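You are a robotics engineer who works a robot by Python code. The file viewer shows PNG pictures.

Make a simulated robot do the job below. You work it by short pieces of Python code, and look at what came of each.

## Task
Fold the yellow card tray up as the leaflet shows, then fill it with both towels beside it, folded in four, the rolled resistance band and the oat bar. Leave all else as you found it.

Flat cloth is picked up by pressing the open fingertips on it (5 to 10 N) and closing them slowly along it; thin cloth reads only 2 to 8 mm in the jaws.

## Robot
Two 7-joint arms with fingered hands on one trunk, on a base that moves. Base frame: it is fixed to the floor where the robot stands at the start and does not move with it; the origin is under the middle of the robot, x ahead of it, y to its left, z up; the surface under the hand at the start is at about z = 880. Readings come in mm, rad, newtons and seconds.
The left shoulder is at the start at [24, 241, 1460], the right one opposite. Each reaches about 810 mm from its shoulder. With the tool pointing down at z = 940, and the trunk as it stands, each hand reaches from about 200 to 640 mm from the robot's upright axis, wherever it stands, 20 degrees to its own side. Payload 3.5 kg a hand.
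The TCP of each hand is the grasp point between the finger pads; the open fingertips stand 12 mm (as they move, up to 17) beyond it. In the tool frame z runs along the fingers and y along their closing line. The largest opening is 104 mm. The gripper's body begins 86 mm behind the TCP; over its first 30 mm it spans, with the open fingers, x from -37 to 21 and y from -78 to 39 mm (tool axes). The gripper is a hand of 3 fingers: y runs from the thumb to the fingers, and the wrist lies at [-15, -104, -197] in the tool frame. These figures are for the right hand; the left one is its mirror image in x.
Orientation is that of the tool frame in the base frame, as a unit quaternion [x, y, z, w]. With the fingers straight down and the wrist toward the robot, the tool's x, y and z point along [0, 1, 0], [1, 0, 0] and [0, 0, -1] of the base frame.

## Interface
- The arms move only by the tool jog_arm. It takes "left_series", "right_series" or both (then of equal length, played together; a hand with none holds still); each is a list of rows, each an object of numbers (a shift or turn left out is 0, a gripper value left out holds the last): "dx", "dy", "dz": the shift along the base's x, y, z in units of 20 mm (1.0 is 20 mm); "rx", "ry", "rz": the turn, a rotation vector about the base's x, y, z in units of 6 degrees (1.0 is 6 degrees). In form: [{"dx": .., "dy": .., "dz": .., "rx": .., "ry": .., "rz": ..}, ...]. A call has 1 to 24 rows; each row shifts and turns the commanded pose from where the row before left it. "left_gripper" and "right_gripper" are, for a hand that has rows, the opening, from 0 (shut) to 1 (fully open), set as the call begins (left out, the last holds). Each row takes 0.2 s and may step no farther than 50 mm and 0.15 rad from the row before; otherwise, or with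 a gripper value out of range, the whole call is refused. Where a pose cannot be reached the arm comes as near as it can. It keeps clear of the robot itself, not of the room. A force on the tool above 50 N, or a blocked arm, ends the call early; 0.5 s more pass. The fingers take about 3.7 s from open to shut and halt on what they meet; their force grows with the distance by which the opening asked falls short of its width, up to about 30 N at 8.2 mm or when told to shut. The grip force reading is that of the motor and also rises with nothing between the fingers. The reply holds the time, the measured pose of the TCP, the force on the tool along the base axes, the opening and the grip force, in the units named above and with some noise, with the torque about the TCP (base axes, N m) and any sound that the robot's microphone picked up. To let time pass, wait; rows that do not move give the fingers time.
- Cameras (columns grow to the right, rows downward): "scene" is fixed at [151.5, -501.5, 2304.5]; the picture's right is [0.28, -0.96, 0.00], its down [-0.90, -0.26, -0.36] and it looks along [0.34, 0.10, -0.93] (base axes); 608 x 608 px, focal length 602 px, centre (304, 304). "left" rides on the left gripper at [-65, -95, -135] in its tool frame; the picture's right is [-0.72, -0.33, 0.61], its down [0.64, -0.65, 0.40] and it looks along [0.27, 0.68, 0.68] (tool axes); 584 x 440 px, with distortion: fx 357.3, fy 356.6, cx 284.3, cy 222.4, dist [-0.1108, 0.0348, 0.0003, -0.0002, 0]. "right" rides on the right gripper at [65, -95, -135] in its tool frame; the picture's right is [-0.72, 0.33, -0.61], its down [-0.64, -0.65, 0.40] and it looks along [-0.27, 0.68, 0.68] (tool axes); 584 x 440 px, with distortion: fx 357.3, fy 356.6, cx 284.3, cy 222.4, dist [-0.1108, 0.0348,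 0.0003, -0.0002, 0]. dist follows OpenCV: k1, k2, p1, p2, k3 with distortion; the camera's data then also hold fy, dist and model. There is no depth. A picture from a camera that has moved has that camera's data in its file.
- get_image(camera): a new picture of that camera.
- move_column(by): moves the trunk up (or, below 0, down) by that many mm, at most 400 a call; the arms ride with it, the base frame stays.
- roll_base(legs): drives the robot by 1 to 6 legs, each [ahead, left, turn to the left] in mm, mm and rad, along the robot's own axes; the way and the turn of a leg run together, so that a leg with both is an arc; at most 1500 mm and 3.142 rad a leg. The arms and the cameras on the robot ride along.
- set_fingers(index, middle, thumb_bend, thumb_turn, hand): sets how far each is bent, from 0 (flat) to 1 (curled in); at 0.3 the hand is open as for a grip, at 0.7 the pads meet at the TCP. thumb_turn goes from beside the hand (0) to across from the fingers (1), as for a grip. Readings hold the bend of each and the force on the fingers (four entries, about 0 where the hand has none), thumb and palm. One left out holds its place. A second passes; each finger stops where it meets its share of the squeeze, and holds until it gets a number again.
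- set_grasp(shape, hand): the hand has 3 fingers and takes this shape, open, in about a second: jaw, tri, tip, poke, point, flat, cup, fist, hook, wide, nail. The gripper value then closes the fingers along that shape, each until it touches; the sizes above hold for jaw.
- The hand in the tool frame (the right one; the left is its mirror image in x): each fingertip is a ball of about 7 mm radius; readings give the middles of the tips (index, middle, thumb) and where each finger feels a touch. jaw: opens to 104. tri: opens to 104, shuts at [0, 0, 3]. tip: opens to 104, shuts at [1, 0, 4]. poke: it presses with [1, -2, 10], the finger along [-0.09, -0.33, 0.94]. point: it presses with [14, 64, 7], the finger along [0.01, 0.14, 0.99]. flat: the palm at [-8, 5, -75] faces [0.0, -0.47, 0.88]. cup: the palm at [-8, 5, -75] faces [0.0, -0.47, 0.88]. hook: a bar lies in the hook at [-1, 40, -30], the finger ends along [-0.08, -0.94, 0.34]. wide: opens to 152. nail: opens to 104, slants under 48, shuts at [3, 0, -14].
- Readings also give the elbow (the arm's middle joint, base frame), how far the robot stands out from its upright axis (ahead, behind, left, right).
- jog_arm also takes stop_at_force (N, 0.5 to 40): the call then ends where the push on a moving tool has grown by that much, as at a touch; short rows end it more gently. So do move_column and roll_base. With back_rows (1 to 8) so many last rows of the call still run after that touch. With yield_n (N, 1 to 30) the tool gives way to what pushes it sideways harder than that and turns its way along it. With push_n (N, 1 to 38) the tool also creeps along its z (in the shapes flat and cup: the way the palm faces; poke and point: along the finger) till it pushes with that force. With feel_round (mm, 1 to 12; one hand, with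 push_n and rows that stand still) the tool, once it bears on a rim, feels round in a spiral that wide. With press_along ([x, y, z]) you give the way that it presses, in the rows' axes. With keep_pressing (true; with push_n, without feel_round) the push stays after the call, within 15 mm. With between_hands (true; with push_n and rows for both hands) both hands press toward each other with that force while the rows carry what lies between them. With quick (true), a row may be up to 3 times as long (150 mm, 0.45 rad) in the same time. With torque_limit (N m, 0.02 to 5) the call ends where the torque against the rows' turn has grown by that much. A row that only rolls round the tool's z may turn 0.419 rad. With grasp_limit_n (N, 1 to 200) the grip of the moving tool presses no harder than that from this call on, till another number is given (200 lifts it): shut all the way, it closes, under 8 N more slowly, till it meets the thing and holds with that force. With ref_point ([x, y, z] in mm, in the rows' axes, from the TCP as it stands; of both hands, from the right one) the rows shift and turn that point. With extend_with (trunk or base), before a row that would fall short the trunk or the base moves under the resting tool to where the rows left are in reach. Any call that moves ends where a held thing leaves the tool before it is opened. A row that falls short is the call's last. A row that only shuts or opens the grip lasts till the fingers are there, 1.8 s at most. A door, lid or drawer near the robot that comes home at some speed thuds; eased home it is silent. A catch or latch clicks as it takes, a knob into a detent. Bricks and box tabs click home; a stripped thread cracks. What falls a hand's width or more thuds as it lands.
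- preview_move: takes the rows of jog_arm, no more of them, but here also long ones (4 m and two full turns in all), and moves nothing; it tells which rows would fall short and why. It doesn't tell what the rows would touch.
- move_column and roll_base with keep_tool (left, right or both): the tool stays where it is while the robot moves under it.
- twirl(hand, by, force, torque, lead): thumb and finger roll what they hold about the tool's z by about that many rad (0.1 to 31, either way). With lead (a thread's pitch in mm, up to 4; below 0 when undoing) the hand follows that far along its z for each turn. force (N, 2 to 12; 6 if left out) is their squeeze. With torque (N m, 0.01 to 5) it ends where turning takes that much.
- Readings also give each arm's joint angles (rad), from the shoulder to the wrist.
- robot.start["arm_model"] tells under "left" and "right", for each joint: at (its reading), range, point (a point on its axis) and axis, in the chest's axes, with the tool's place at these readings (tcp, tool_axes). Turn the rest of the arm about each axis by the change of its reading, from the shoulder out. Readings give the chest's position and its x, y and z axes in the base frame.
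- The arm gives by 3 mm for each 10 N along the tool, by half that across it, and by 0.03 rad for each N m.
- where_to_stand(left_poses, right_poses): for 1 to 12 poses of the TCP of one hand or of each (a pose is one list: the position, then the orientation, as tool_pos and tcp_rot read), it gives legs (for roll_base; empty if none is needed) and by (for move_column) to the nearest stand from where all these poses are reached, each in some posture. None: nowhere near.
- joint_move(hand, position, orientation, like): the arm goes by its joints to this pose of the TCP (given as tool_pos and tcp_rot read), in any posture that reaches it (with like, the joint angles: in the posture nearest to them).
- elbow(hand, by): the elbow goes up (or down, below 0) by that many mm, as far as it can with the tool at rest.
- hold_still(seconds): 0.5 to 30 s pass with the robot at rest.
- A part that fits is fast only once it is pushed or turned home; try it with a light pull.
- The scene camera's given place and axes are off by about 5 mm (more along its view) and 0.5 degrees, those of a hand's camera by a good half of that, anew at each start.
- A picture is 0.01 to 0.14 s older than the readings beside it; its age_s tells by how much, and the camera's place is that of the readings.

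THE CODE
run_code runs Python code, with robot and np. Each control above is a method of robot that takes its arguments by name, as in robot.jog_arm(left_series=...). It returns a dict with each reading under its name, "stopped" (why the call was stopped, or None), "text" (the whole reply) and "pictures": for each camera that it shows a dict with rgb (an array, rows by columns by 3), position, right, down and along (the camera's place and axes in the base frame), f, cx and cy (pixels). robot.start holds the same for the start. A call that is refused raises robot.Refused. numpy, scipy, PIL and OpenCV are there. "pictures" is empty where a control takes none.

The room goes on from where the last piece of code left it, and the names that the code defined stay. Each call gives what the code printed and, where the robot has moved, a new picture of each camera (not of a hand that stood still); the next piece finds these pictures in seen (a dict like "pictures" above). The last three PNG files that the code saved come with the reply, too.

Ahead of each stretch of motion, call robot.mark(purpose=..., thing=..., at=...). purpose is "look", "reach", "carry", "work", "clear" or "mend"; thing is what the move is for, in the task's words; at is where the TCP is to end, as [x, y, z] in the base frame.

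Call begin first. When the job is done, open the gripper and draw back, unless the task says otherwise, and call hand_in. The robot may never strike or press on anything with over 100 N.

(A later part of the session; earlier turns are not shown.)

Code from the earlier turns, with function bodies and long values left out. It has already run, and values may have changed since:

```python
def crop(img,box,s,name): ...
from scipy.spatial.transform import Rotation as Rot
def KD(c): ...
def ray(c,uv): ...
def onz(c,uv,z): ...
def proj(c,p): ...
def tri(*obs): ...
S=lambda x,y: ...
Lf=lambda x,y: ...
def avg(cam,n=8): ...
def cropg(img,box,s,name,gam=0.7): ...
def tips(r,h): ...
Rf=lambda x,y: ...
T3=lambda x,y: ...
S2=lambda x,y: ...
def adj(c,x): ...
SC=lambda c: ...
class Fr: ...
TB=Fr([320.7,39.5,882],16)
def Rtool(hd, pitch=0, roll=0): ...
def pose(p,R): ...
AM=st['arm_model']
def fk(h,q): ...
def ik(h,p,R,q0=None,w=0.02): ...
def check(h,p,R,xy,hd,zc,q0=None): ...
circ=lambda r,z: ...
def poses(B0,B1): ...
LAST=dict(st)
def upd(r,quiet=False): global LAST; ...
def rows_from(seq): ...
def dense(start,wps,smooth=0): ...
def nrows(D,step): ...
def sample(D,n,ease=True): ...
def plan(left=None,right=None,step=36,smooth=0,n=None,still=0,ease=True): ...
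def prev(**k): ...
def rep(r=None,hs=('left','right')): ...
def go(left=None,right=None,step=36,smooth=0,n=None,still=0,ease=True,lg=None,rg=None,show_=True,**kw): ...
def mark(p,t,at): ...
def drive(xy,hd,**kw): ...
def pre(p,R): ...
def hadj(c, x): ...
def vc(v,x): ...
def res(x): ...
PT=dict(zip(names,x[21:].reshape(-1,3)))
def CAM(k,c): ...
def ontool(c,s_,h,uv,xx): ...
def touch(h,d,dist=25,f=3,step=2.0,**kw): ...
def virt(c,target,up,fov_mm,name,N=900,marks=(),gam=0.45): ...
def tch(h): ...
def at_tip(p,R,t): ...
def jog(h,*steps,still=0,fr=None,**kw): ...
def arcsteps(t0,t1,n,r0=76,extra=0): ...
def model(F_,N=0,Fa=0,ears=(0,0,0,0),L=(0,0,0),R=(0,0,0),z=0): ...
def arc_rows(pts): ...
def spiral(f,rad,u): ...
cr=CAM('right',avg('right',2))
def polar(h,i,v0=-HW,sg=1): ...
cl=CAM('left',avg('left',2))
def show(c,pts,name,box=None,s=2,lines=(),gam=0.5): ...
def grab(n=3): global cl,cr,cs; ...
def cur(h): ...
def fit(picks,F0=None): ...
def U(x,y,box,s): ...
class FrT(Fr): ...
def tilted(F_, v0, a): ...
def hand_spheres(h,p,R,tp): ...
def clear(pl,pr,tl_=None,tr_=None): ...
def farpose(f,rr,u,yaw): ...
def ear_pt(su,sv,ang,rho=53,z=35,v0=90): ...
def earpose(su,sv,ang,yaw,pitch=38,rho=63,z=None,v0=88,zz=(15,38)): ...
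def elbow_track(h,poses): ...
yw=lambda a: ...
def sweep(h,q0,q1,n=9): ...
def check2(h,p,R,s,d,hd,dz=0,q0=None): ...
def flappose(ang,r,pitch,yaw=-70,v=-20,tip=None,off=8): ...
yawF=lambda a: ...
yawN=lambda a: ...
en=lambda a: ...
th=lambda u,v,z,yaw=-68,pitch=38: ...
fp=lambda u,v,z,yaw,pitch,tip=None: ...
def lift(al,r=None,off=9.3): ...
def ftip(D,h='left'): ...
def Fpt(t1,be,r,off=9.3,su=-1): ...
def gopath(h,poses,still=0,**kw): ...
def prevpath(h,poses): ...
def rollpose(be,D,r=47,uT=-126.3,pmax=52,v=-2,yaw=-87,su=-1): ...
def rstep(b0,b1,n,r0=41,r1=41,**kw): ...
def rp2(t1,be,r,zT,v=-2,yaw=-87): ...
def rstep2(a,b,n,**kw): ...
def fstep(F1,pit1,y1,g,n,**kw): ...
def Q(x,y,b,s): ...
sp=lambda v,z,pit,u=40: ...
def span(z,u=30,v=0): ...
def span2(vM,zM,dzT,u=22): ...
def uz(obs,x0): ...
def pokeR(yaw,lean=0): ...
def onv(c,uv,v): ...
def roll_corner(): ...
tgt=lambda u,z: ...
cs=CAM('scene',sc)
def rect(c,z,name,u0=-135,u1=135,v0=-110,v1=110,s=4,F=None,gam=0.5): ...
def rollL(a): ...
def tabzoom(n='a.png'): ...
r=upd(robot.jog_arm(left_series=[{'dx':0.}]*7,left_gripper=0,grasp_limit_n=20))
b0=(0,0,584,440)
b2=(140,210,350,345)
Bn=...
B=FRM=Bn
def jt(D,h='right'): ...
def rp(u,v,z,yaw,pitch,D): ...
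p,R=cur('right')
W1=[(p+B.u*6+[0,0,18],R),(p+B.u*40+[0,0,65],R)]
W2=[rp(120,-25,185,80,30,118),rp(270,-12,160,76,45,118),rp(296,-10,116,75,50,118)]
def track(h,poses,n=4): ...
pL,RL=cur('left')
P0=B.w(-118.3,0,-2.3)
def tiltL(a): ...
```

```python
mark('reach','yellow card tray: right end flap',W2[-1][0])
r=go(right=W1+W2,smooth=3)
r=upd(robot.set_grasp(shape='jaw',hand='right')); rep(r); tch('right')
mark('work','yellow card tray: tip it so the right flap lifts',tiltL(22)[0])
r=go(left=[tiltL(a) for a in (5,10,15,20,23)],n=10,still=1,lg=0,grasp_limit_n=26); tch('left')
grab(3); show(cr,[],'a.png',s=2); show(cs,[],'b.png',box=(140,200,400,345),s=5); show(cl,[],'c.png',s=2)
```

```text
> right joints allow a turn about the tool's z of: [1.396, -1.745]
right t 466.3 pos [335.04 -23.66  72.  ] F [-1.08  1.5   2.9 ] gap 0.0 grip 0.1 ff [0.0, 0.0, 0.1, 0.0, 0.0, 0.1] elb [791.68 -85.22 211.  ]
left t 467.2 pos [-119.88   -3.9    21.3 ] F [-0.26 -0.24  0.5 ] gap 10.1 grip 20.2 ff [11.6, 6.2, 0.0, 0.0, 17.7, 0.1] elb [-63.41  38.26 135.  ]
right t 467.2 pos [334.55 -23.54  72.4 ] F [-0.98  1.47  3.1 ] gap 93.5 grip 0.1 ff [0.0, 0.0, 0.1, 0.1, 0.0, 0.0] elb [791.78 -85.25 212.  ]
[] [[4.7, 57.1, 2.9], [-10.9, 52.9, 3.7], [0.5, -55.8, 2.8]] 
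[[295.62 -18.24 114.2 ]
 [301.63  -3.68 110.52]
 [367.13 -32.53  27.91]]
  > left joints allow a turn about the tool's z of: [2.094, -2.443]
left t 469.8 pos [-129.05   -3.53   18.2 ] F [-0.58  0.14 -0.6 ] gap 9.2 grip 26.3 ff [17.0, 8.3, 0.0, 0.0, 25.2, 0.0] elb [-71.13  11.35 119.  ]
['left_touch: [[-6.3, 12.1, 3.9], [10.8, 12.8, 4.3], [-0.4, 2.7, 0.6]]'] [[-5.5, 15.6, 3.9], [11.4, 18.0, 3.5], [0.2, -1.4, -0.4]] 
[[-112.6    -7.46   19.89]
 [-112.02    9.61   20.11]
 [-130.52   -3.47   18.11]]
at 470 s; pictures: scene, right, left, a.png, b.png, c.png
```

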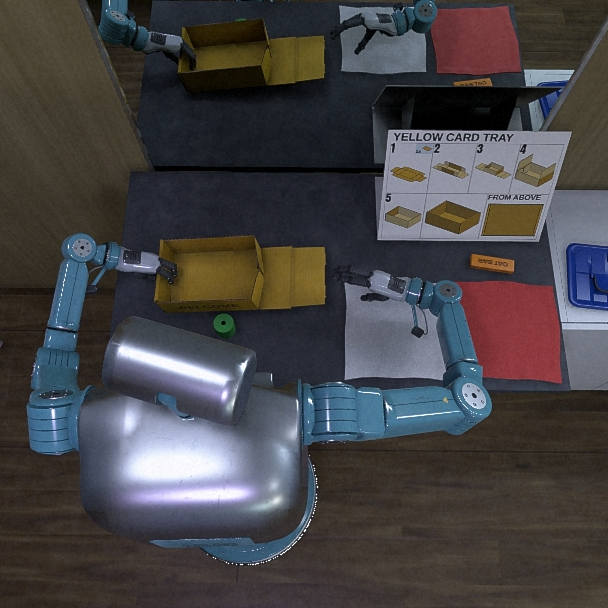

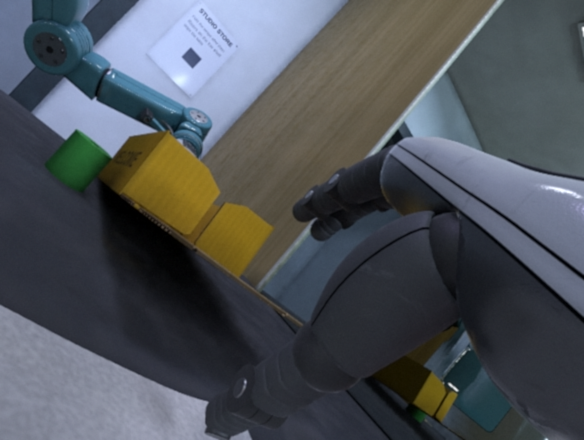

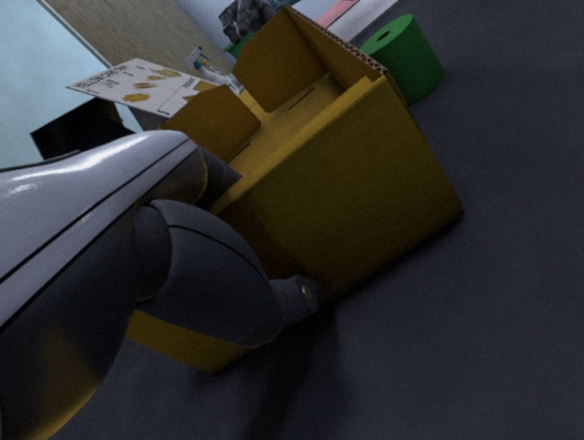

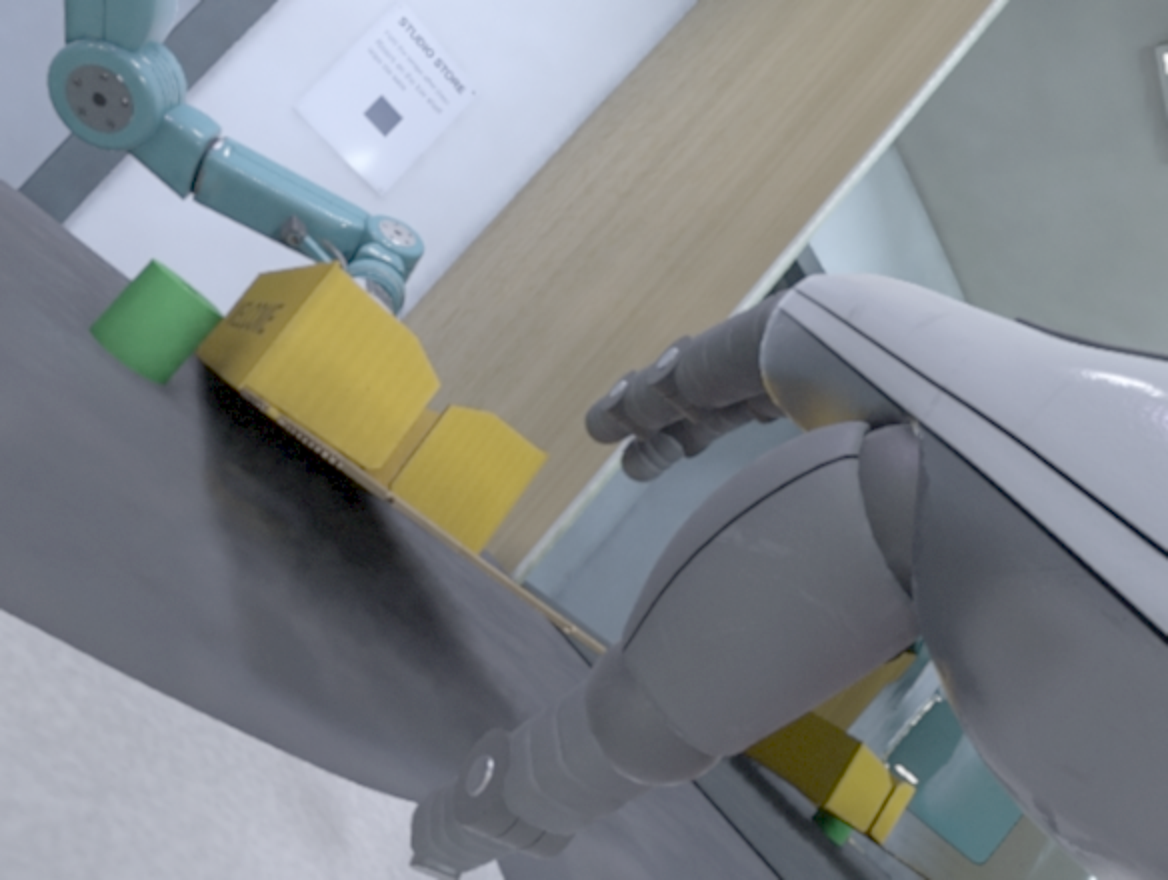

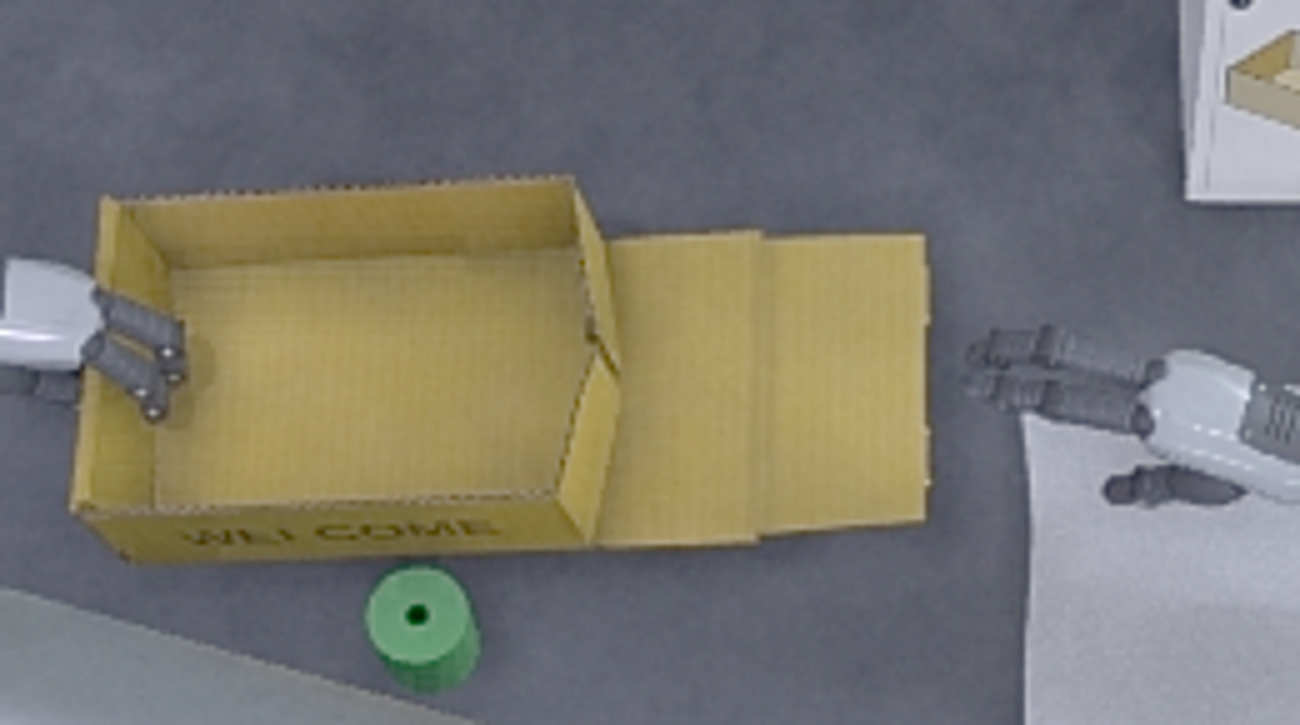

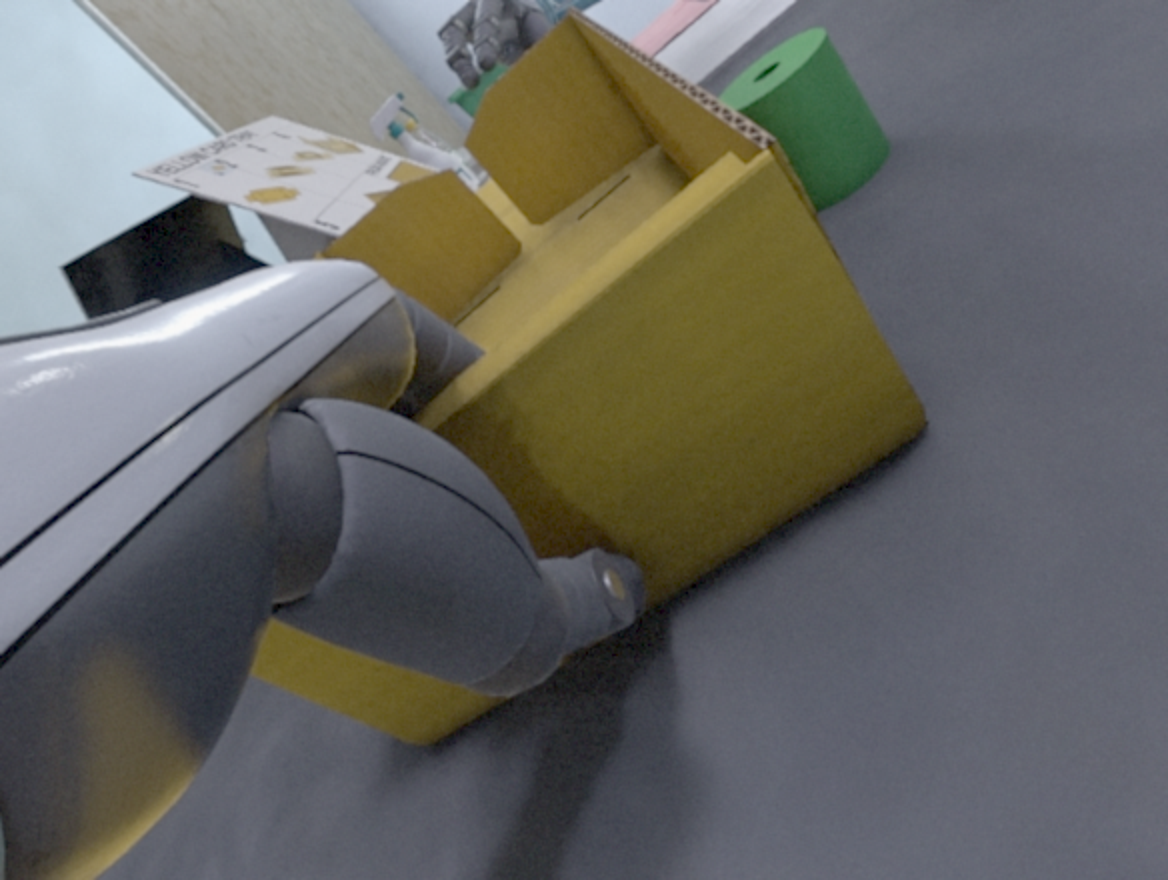

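```python
b0=(0,0,584,440); b2=(140,200,400,345)
for nm,a,b in [('tip near',(925,521),(390,498)),('hinge near',(592,543),(243,392)),('near wall top right',(556,494),(336,264)),('far wall top right',(574,176),(546,457))]:
    x,e=tri((cs,Q(*a,b2,5)),(cr,Q(*b,b0,2))); print(nm,B.l(x),e)
x,e=tri((cs,Q(556,494,b2,5)),(cl,Q(572,12,b0,2))); print('nw top',B.l(x),e)
print('pivot near',B.l(onz(cl,Q(928,424,b0,2),882-2)),B.l(onz(cl,Q(425,745,b0,2),882-2)))
print(LAST['left_ft_torque'])
```

```text
tip near [276.9  -56.03  54.37] [7.94 7.94]
hinge near [112.18 -73.75  31.57] [0.28 0.28]
near wall top right [100.76 -78.79 108.26] [0.66 0.66]
far wall top right [ 97.26  86.55 107.52] [0.75 0.75]
nw top [100.85 -78.97 108.36] [0.78 0.78]
pivot near [-118.21  -84.38   -2.  ] [-123.52   82.37   -2.  ]
[-0.09, 0.01, -0.04]
at 470 s; pictures: none, as the robot has not moved
```

```python
pivT=np.array([2,7,2.5]); piv=pL+RL@pivT
def tiltL2(a,tau):
    Ra=Rot.from_rotvec(-B.v*np.radians(a)).as_matrix(); Rt=Rot.from_rotvec(-B.v*np.radians(tau)).as_matrix()
    return at_tip(P0+Rt@(piv-P0),Ra@RL,pivT)
print(B.l(tiltL2(23,8.3)[0]),B.l(cur('left')[0]))
r=go(left=[tiltL2(30,12),tiltL2(38,17)],right=[rp(294,4,80,77,46,86)],n=8,still=1,rg=0.68,lg=0); tch('left'); tch('right')
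grab(3); show(cr,[],'a.png',s=2); show(cs,[],'b.png',box=(140,200,400,345),s=5); show(cl,[],'c.png',s=2)
```

```text
[-123.75   -3.85   18.97] [-129.05   -3.53   18.2 ]
  > left joints allow a turn about the tool's z of: [1.745, -2.618]
  > right joints allow a turn about the tool's z of: [1.396, -1.745]
left t 474.0 pos [-126.5    -3.63   17.2 ] F [-0.63  0.36 -0.7 ] gap 9.2 grip 26.6 ff [16.9, 8.3, 0.0, 0.1, 25.3, 0.1] elb [-60.05   6.09 111.  ]
right t 474.0 pos [324.47  -5.26  52.9 ] F [-0.98  1.06  2.3 ] gap 69.7 grip 0.0 ff [0.0, 0.0, 0.1, 0.0, 0.0, 0.1] elb [766.83 -66.65 178.  ]
['left_touch: [[-6.3, 12.1, 3.5], [10.8, 13.0, 4.3], [-0.1, 3.0, 0.8]]'] [[-5.5, 15.6, 3.9], [11.4, 18.0, 3.5], [0.2, -1.4, -0.4]] 
[[-111.09   -7.68   23.1 ]
 [-110.48    9.38   23.54]
 [-127.9    -3.56   16.73]]
[] [[6.8, 42.7, 4.2], [-11.1, 43.1, 4.3], [-0.5, -44.0, 2.9]] 
[[291.17  -4.48  80.79]
 [294.89  13.04  81.  ]
 [352.23 -11.22  19.16]]
at 474 s; pictures: scene, right, left, a.png, b.png, c.png
```

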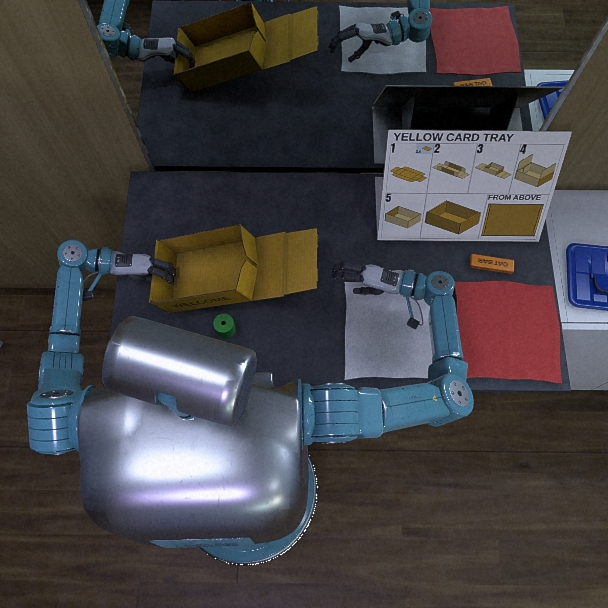

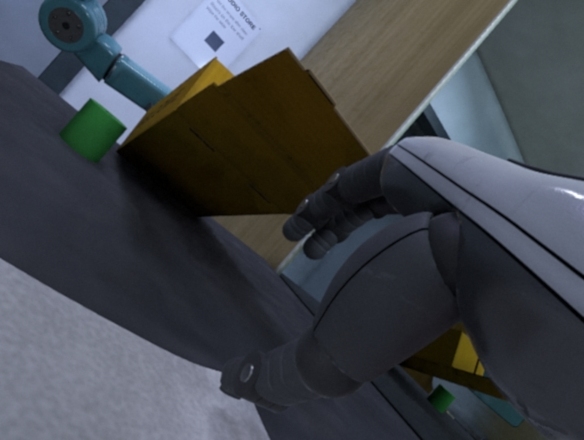

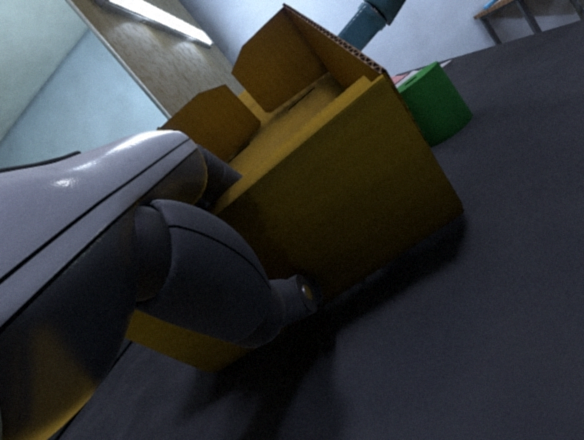

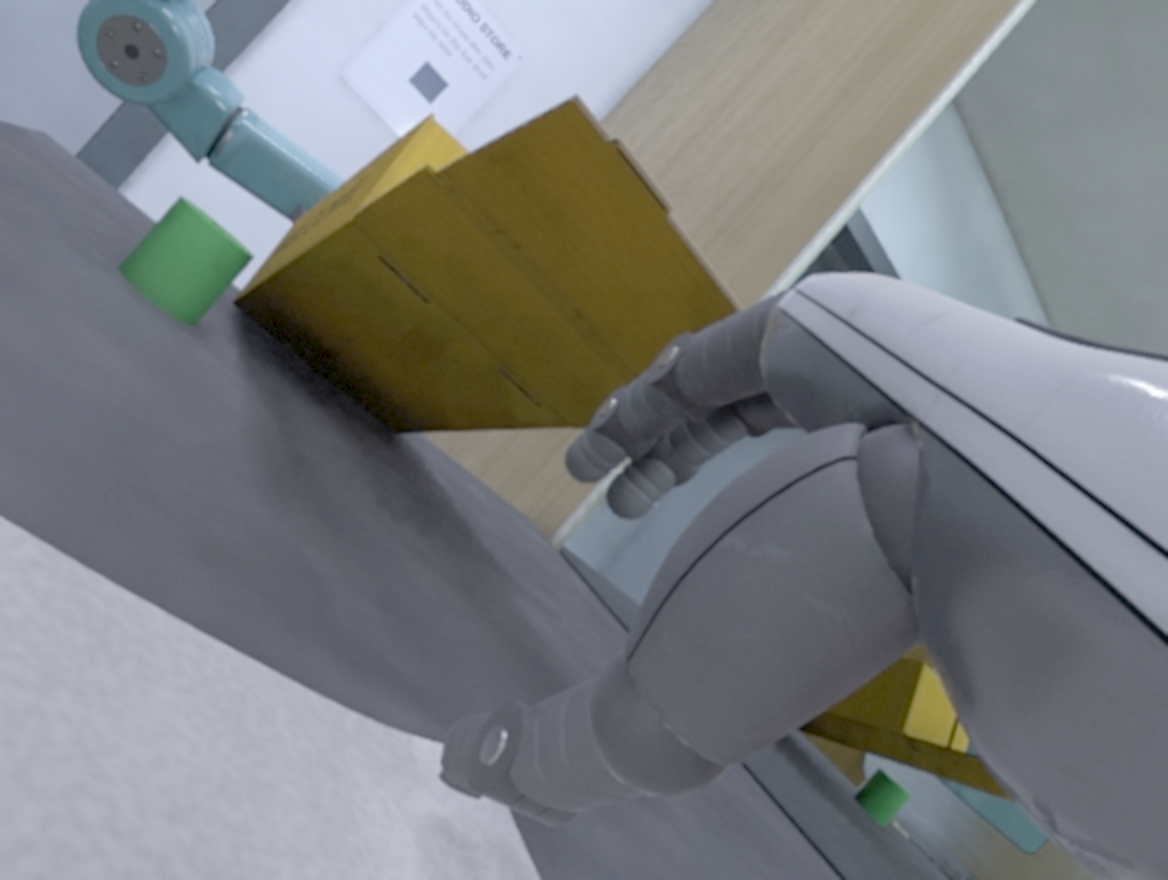

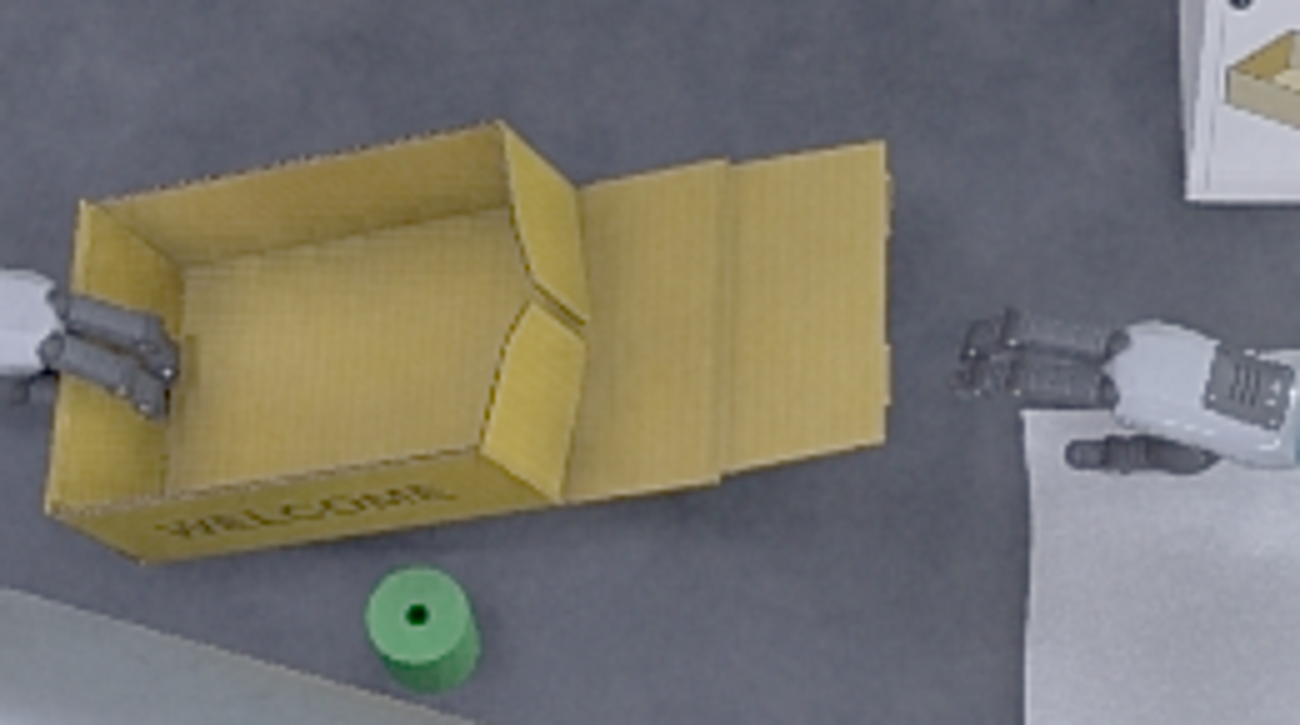

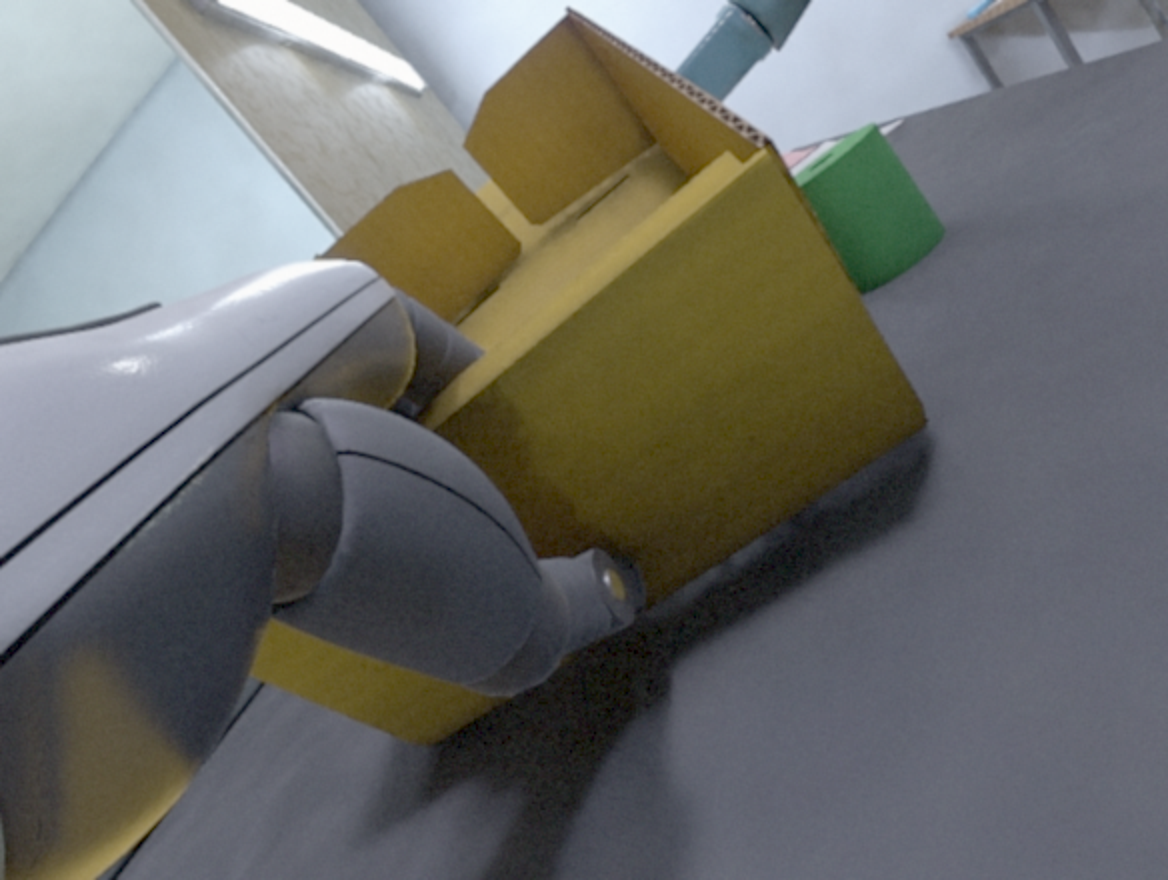

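```python
P={}
for nm,a,b in [('tip near',(884,441),(578,97)),('hinge near',(560,503),(353,222)),('pivot near',(143,563),(236,304))]:
    x,e=tri((cs,Q(*a,b2,5)),(cr,Q(*b,b0,2))); print(nm,B.l(x),e); P[nm]=B.l(x)
d=P['hinge near']-P['pivot near']; print('tilt',np.degrees(np.arctan2(d[2],np.hypot(*d[:2]))),'yaw',np.degrees(np.arctan2(d[1],d[0])))
tipu,tipz=P['tip near'][0]-3,P['tip near'][2]
Wa=[rp(262,10,tipz-48,78,46,86),rp(tipu-16,12,tipz-24,79,46,86)]
mark('reach','yellow card tray: right end flap',Wa[-1][0])
r=go(right=Wa,smooth=3,step=22)
Wl=[tiltL2(31,16),tiltL2(23,8),tiltL2(15,0),tiltL2(6,0)]
Wr=[rp(231,12,128,80,47,86),rp(220,12,121,81,47,86),rp(204,12,109,82,48,86),rp(190,11,118,83,48,86)]
mark('work','yellow card tray: fold right end wall up',Wr[-1][0])
r=go(left=Wl,right=Wr,n=14,still=1); tch('right')
grab(3); show(cr,[],'a.png',s=2); show(cs,[],'b.png',box=(140,200,400,345),s=5); show(cl,[],'c.png',s=2)
```

```text
tip near [252.13 -65.95 161.  ] [0.24 0.24]
hinge near [101.7  -76.49  95.08] [1. 1.]
pivot near [-113.69  -82.07    1.98] [1.42 1.42]
tilt 23.367598367266396 yaw 1.4846110286431944
  > right joints allow a turn about the tool's z of: [1.047, -2.094]
right t 475.6 pos [264.55   2.66 109.3 ] F [-0.4   1.33  2.4 ] gap 69.7 grip 0.0 ff [0.0, 0.3, 0.0, 0.1, 0.0, 0.1] elb [767.53 -53.33 185.  ]
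  > left joints allow a turn about the tool's z of: [2.443, -2.443]
  > right joints allow a turn about the tool's z of: [1.047, -2.094]
left t 479.0 pos [-120.27   -3.8    21.  ] F [-1.67 -0.11  0.3 ] gap 9.5 grip 26.3 ff [20.4, 7.2, 0.1, 0.0, 28.2, 0.1] elb [-69.05  29.47 131.  ]
right t 479.0 pos [221.09   4.64  87.9 ] F [0.08 1.63 1.  ] gap 69.4 grip 0.1 ff [0.1, 1.6, 0.0, 0.0, 0.1, 0.0] elb [742.97 -33.8  162.  ]
['right_touch: [-, [-10.1, 66.7, -37.0], -]'] [[6.8, 42.7, 4.2], [-10.9, 42.6, 4.0], [-0.2, -44.3, 3.0]] 
[[188.83   1.73 116.84]
 [191.26  19.26 116.97]
 [248.28   1.55  52.93]]
at 479 s; pictures: scene, right, left, a.png, b.png, c.png
```

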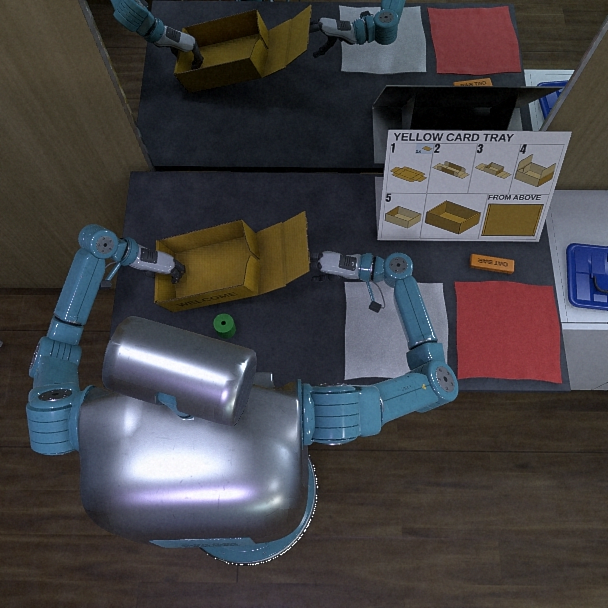

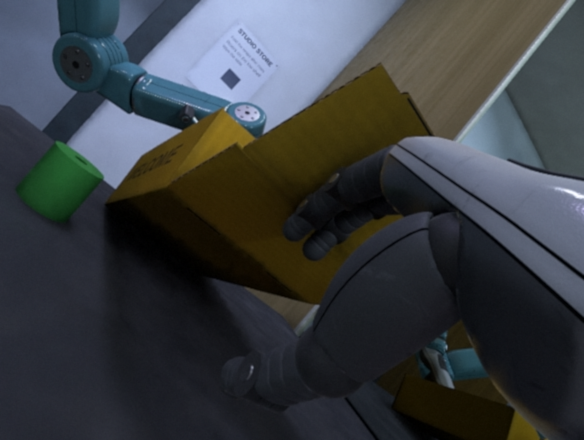

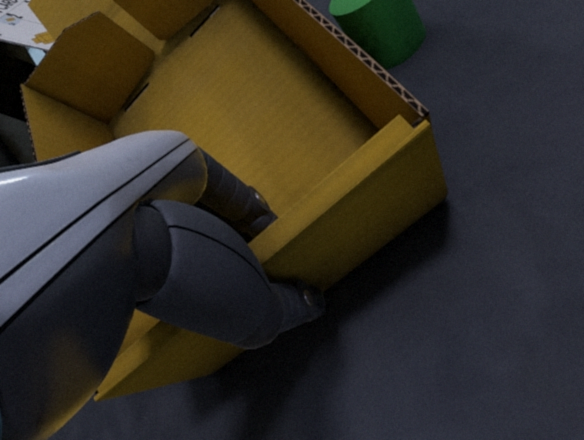

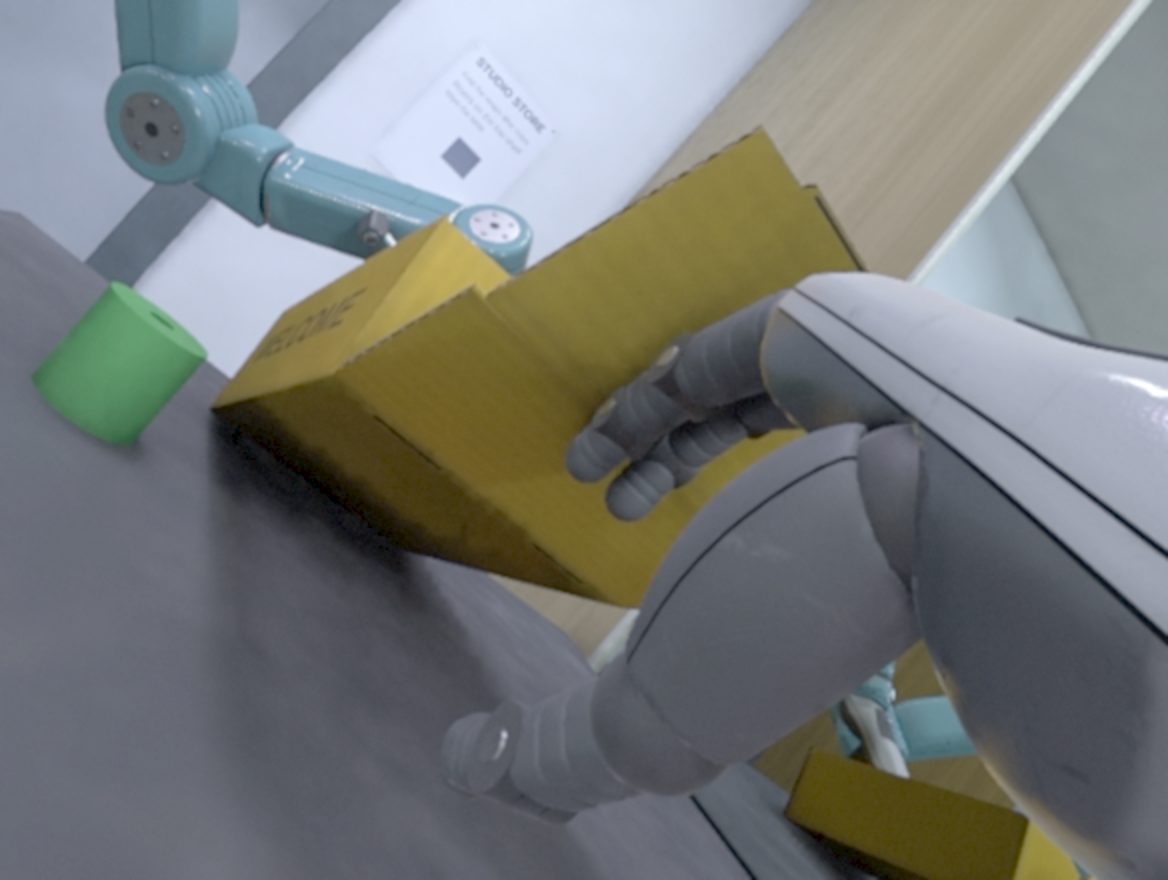

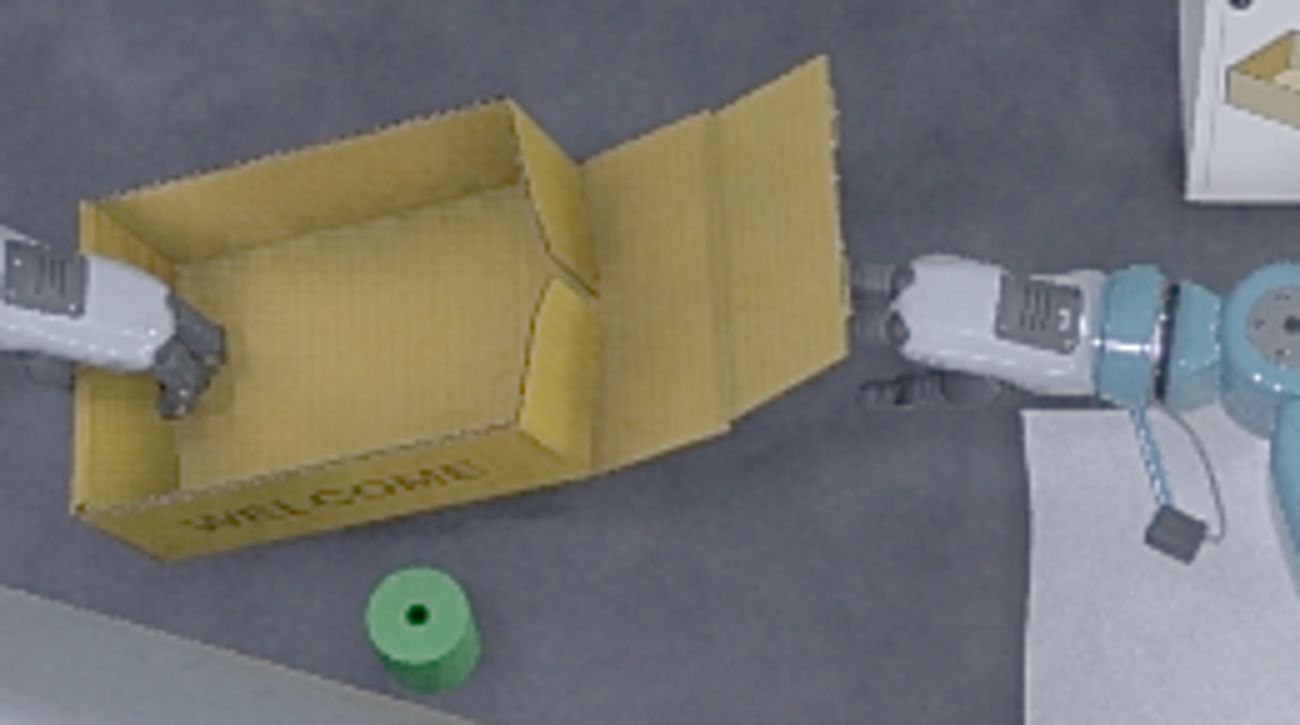

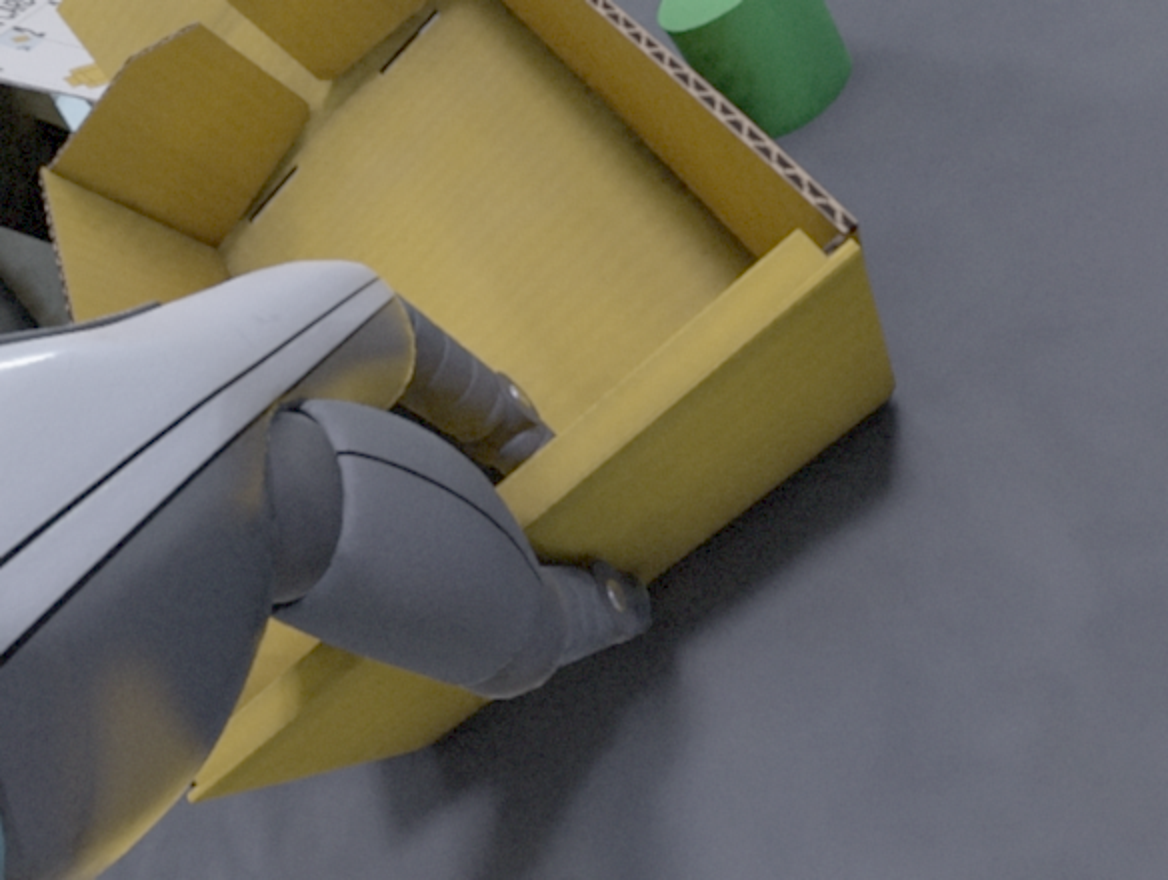

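```python
Rl=Rtool(B.hd-84,-3)
mark('work','yellow card tray: hold its floor down',B.w(-114,-1,11))
r=go(left=[(B.w(-120,-3,27),Rtool(B.hd-86,0)),(B.w(-118,-2,37),Rl)],n=12,lg=0.68,ease=False); tch('left'); tch('right')
grab(2); show(cl,[],'c.png',s=1); show(cs,[],'b.png',box=(140,200,400,345),s=4)
r=go(left=[(B.w(-114,-1,13.5),Rl)],n=8,still=1,stop_at_force=25); tch('left'); tch('right')
grab(2); show(cr,[],'a.png',s=2)
```

```text
> left joints allow a turn about the tool's z of: [2.443, -2.269]
left t 481.9 pos [-118.34   -2.63   37.1 ] F [ 0.07  0.29 -0.6 ] gap 99.4 grip 0.1 ff [0.0, 0.0, 0.0, 0.1, 0.0, 0.1] elb [-66.43  42.25 140.  ]
[] [[-6.0, 58.1, 2.9], [10.2, 58.8, 3.9], [-0.6, -59.2, 1.7]] 
[[ -60.22   -3.13   30.58]
 [ -61.11   13.06   29.64]
 [-177.21   -8.79   39.06]]
[] [[6.8, 42.7, 4.2], [-10.9, 42.6, 4.0], [-0.2, -44.3, 3.0]] 
[[188.78   1.66 117.08]
 [191.17  19.19 117.22]
 [248.36   1.62  53.28]]
  > left joints allow a turn about the tool's z of: [2.443, -2.443]
left t 484.2 pos [-113.43   -1.04   20.7 ] F [-3.91 -2.96 11.7 ] gap 99.4 grip 0.0 ff [0.0, 11.5, 0.0, 0.0, 0.0, 0.0] elb [-64.24  35.38 133.  ]
['left_touch: [-, [8.2, 61.8, 12.3], -]'] [[-6.0, 58.1, 2.9], [9.2, 59.2, 5.1], [-0.6, -59.2, 1.7]] 
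[[ -55.09   -0.82   16.53]
 [ -55.66   14.41   14.39]
 [-172.25   -7.91   20.26]]
['right_touch: [-, [-10.1, 60.2, -5.6], -]'] [[6.8, 42.7, 4.2], [-10.4, 40.6, 4.0], [-0.2, -44.3, 3.0]] 
[[188.98   1.2  116.98]
 [192.64  18.08 115.63]
 [248.55   1.16  53.18]]
at 484 s; pictures: scene, left, c.png, b.png, a.png
```

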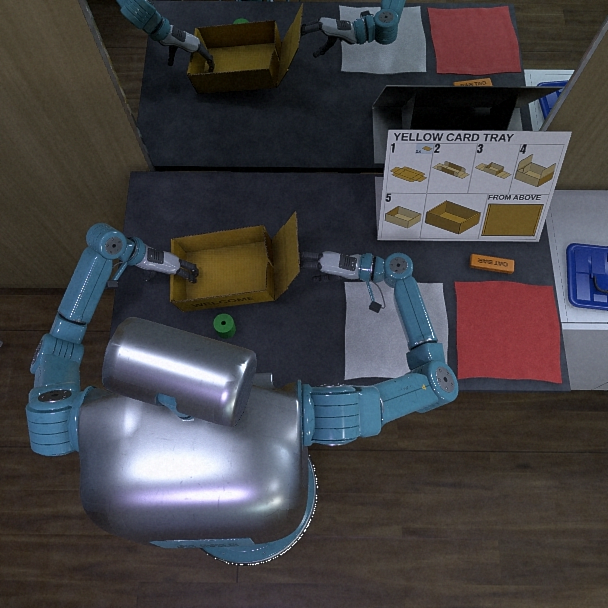

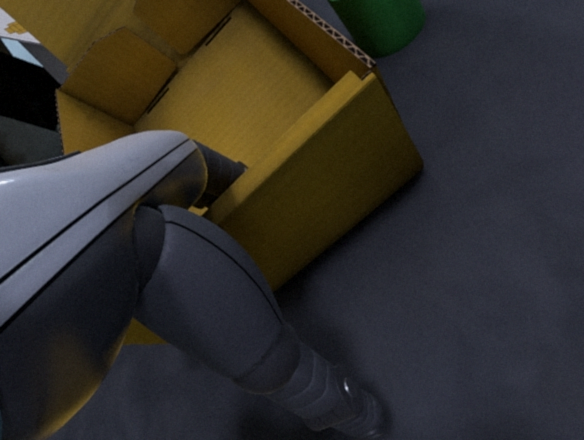

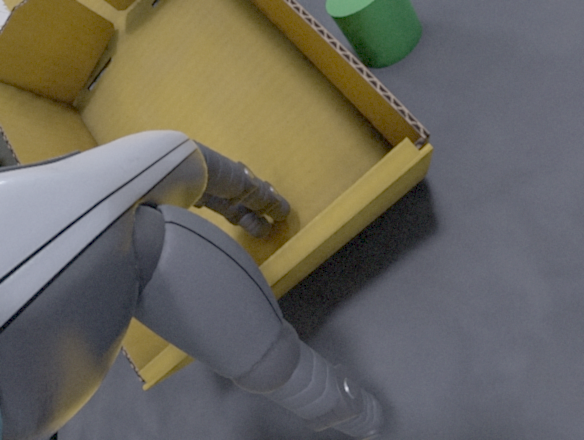

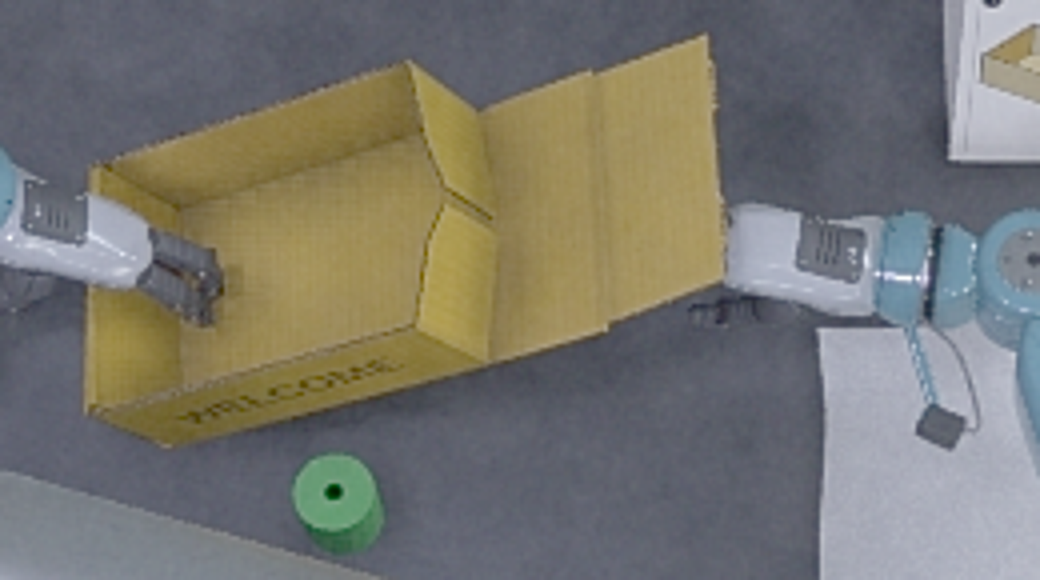

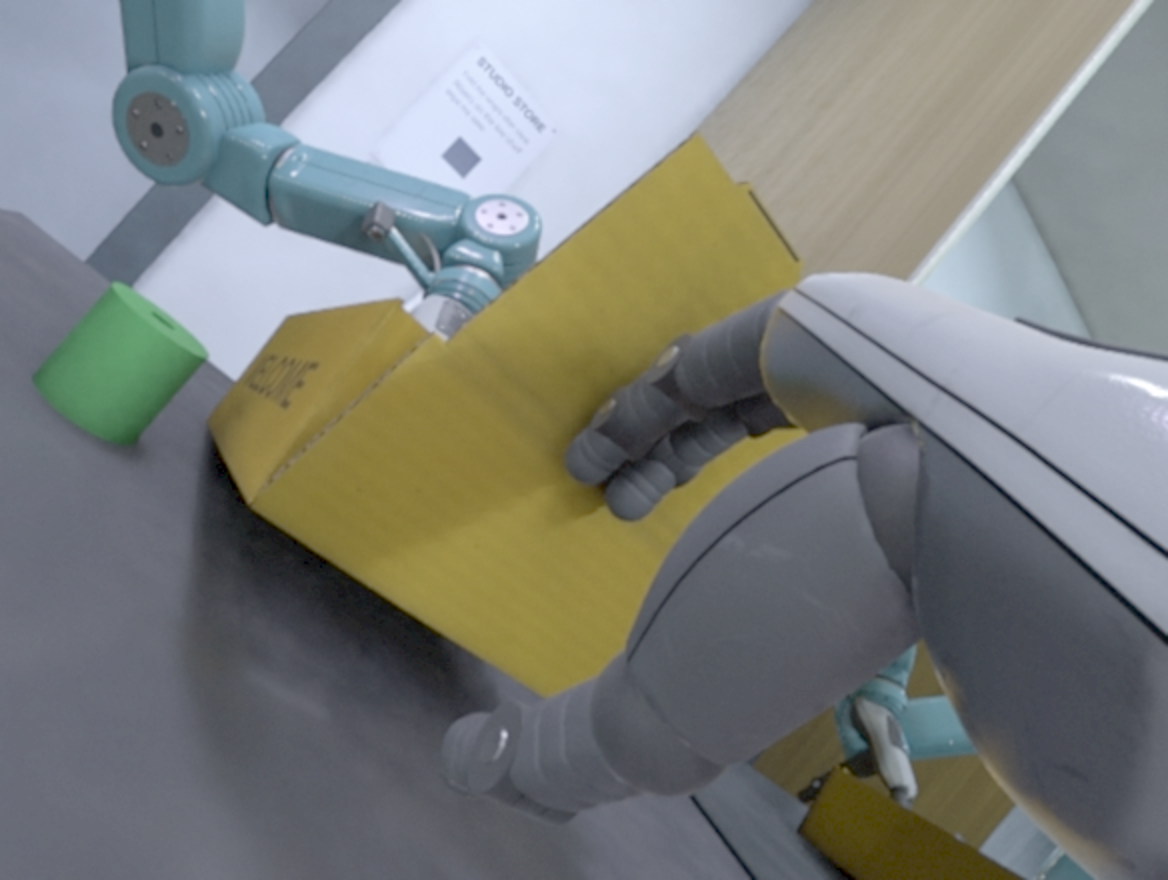

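```python
r=upd(robot.jog_arm(left_series=[{'dx':0.}]*8,push_n=24,press_along=[0,0,-1],keep_pressing=True)); rep(r); tch('left'); tch('right')
grab(3); show(cr,[],'a.png',s=2); show(cs,[],'b.png',box=(140,200,400,345),s=5); show(cl,[],'c.png',s=2)
```

```text
> left joints allow a turn about the tool's z of: [2.443, -2.269]
left t 486.7 pos [-108.35    0.82   13.1 ] F [ 4.88 -0.25 24.5 ] gap 93.8 grip 0.0 ff [10.5, 17.7, 0.1, 0.0, 0.0, 0.1] elb [-61.63  33.59 131.  ]
right t 486.7 pos [222.22   3.75  88.5 ] F [-0.32  1.21  2.2 ] gap 69.2 grip 0.0 ff [0.9, 0.1, 0.2, 0.1, 0.0, 0.0] elb [742.28 -32.56 162.  ]
['left_touch: [[-10.7, 27.7, -63.6], [8.3, 59.7, 10.7], -]'] [[-5.5, 47.9, 4.5], [10.5, 56.5, 4.1], [-0.6, -59.2, 1.7]] 
[[ -60.23    0.77    7.66]
 [ -53.47   17.63    8.09]
 [-167.13   -6.39   12.48]]
['right_touch: [[9.1, 46.8, 10.5], -, -]'] [[6.3, 43.8, 4.2], [-11.1, 42.8, 3.8], [-0.2, -44.3, 3.0]] 
[[189.28   1.34 118.26]
 [192.39  18.49 117.86]
 [249.42   0.74  53.53]]
at 487 s; pictures: scene, left, a.png, b.png, c.png
```

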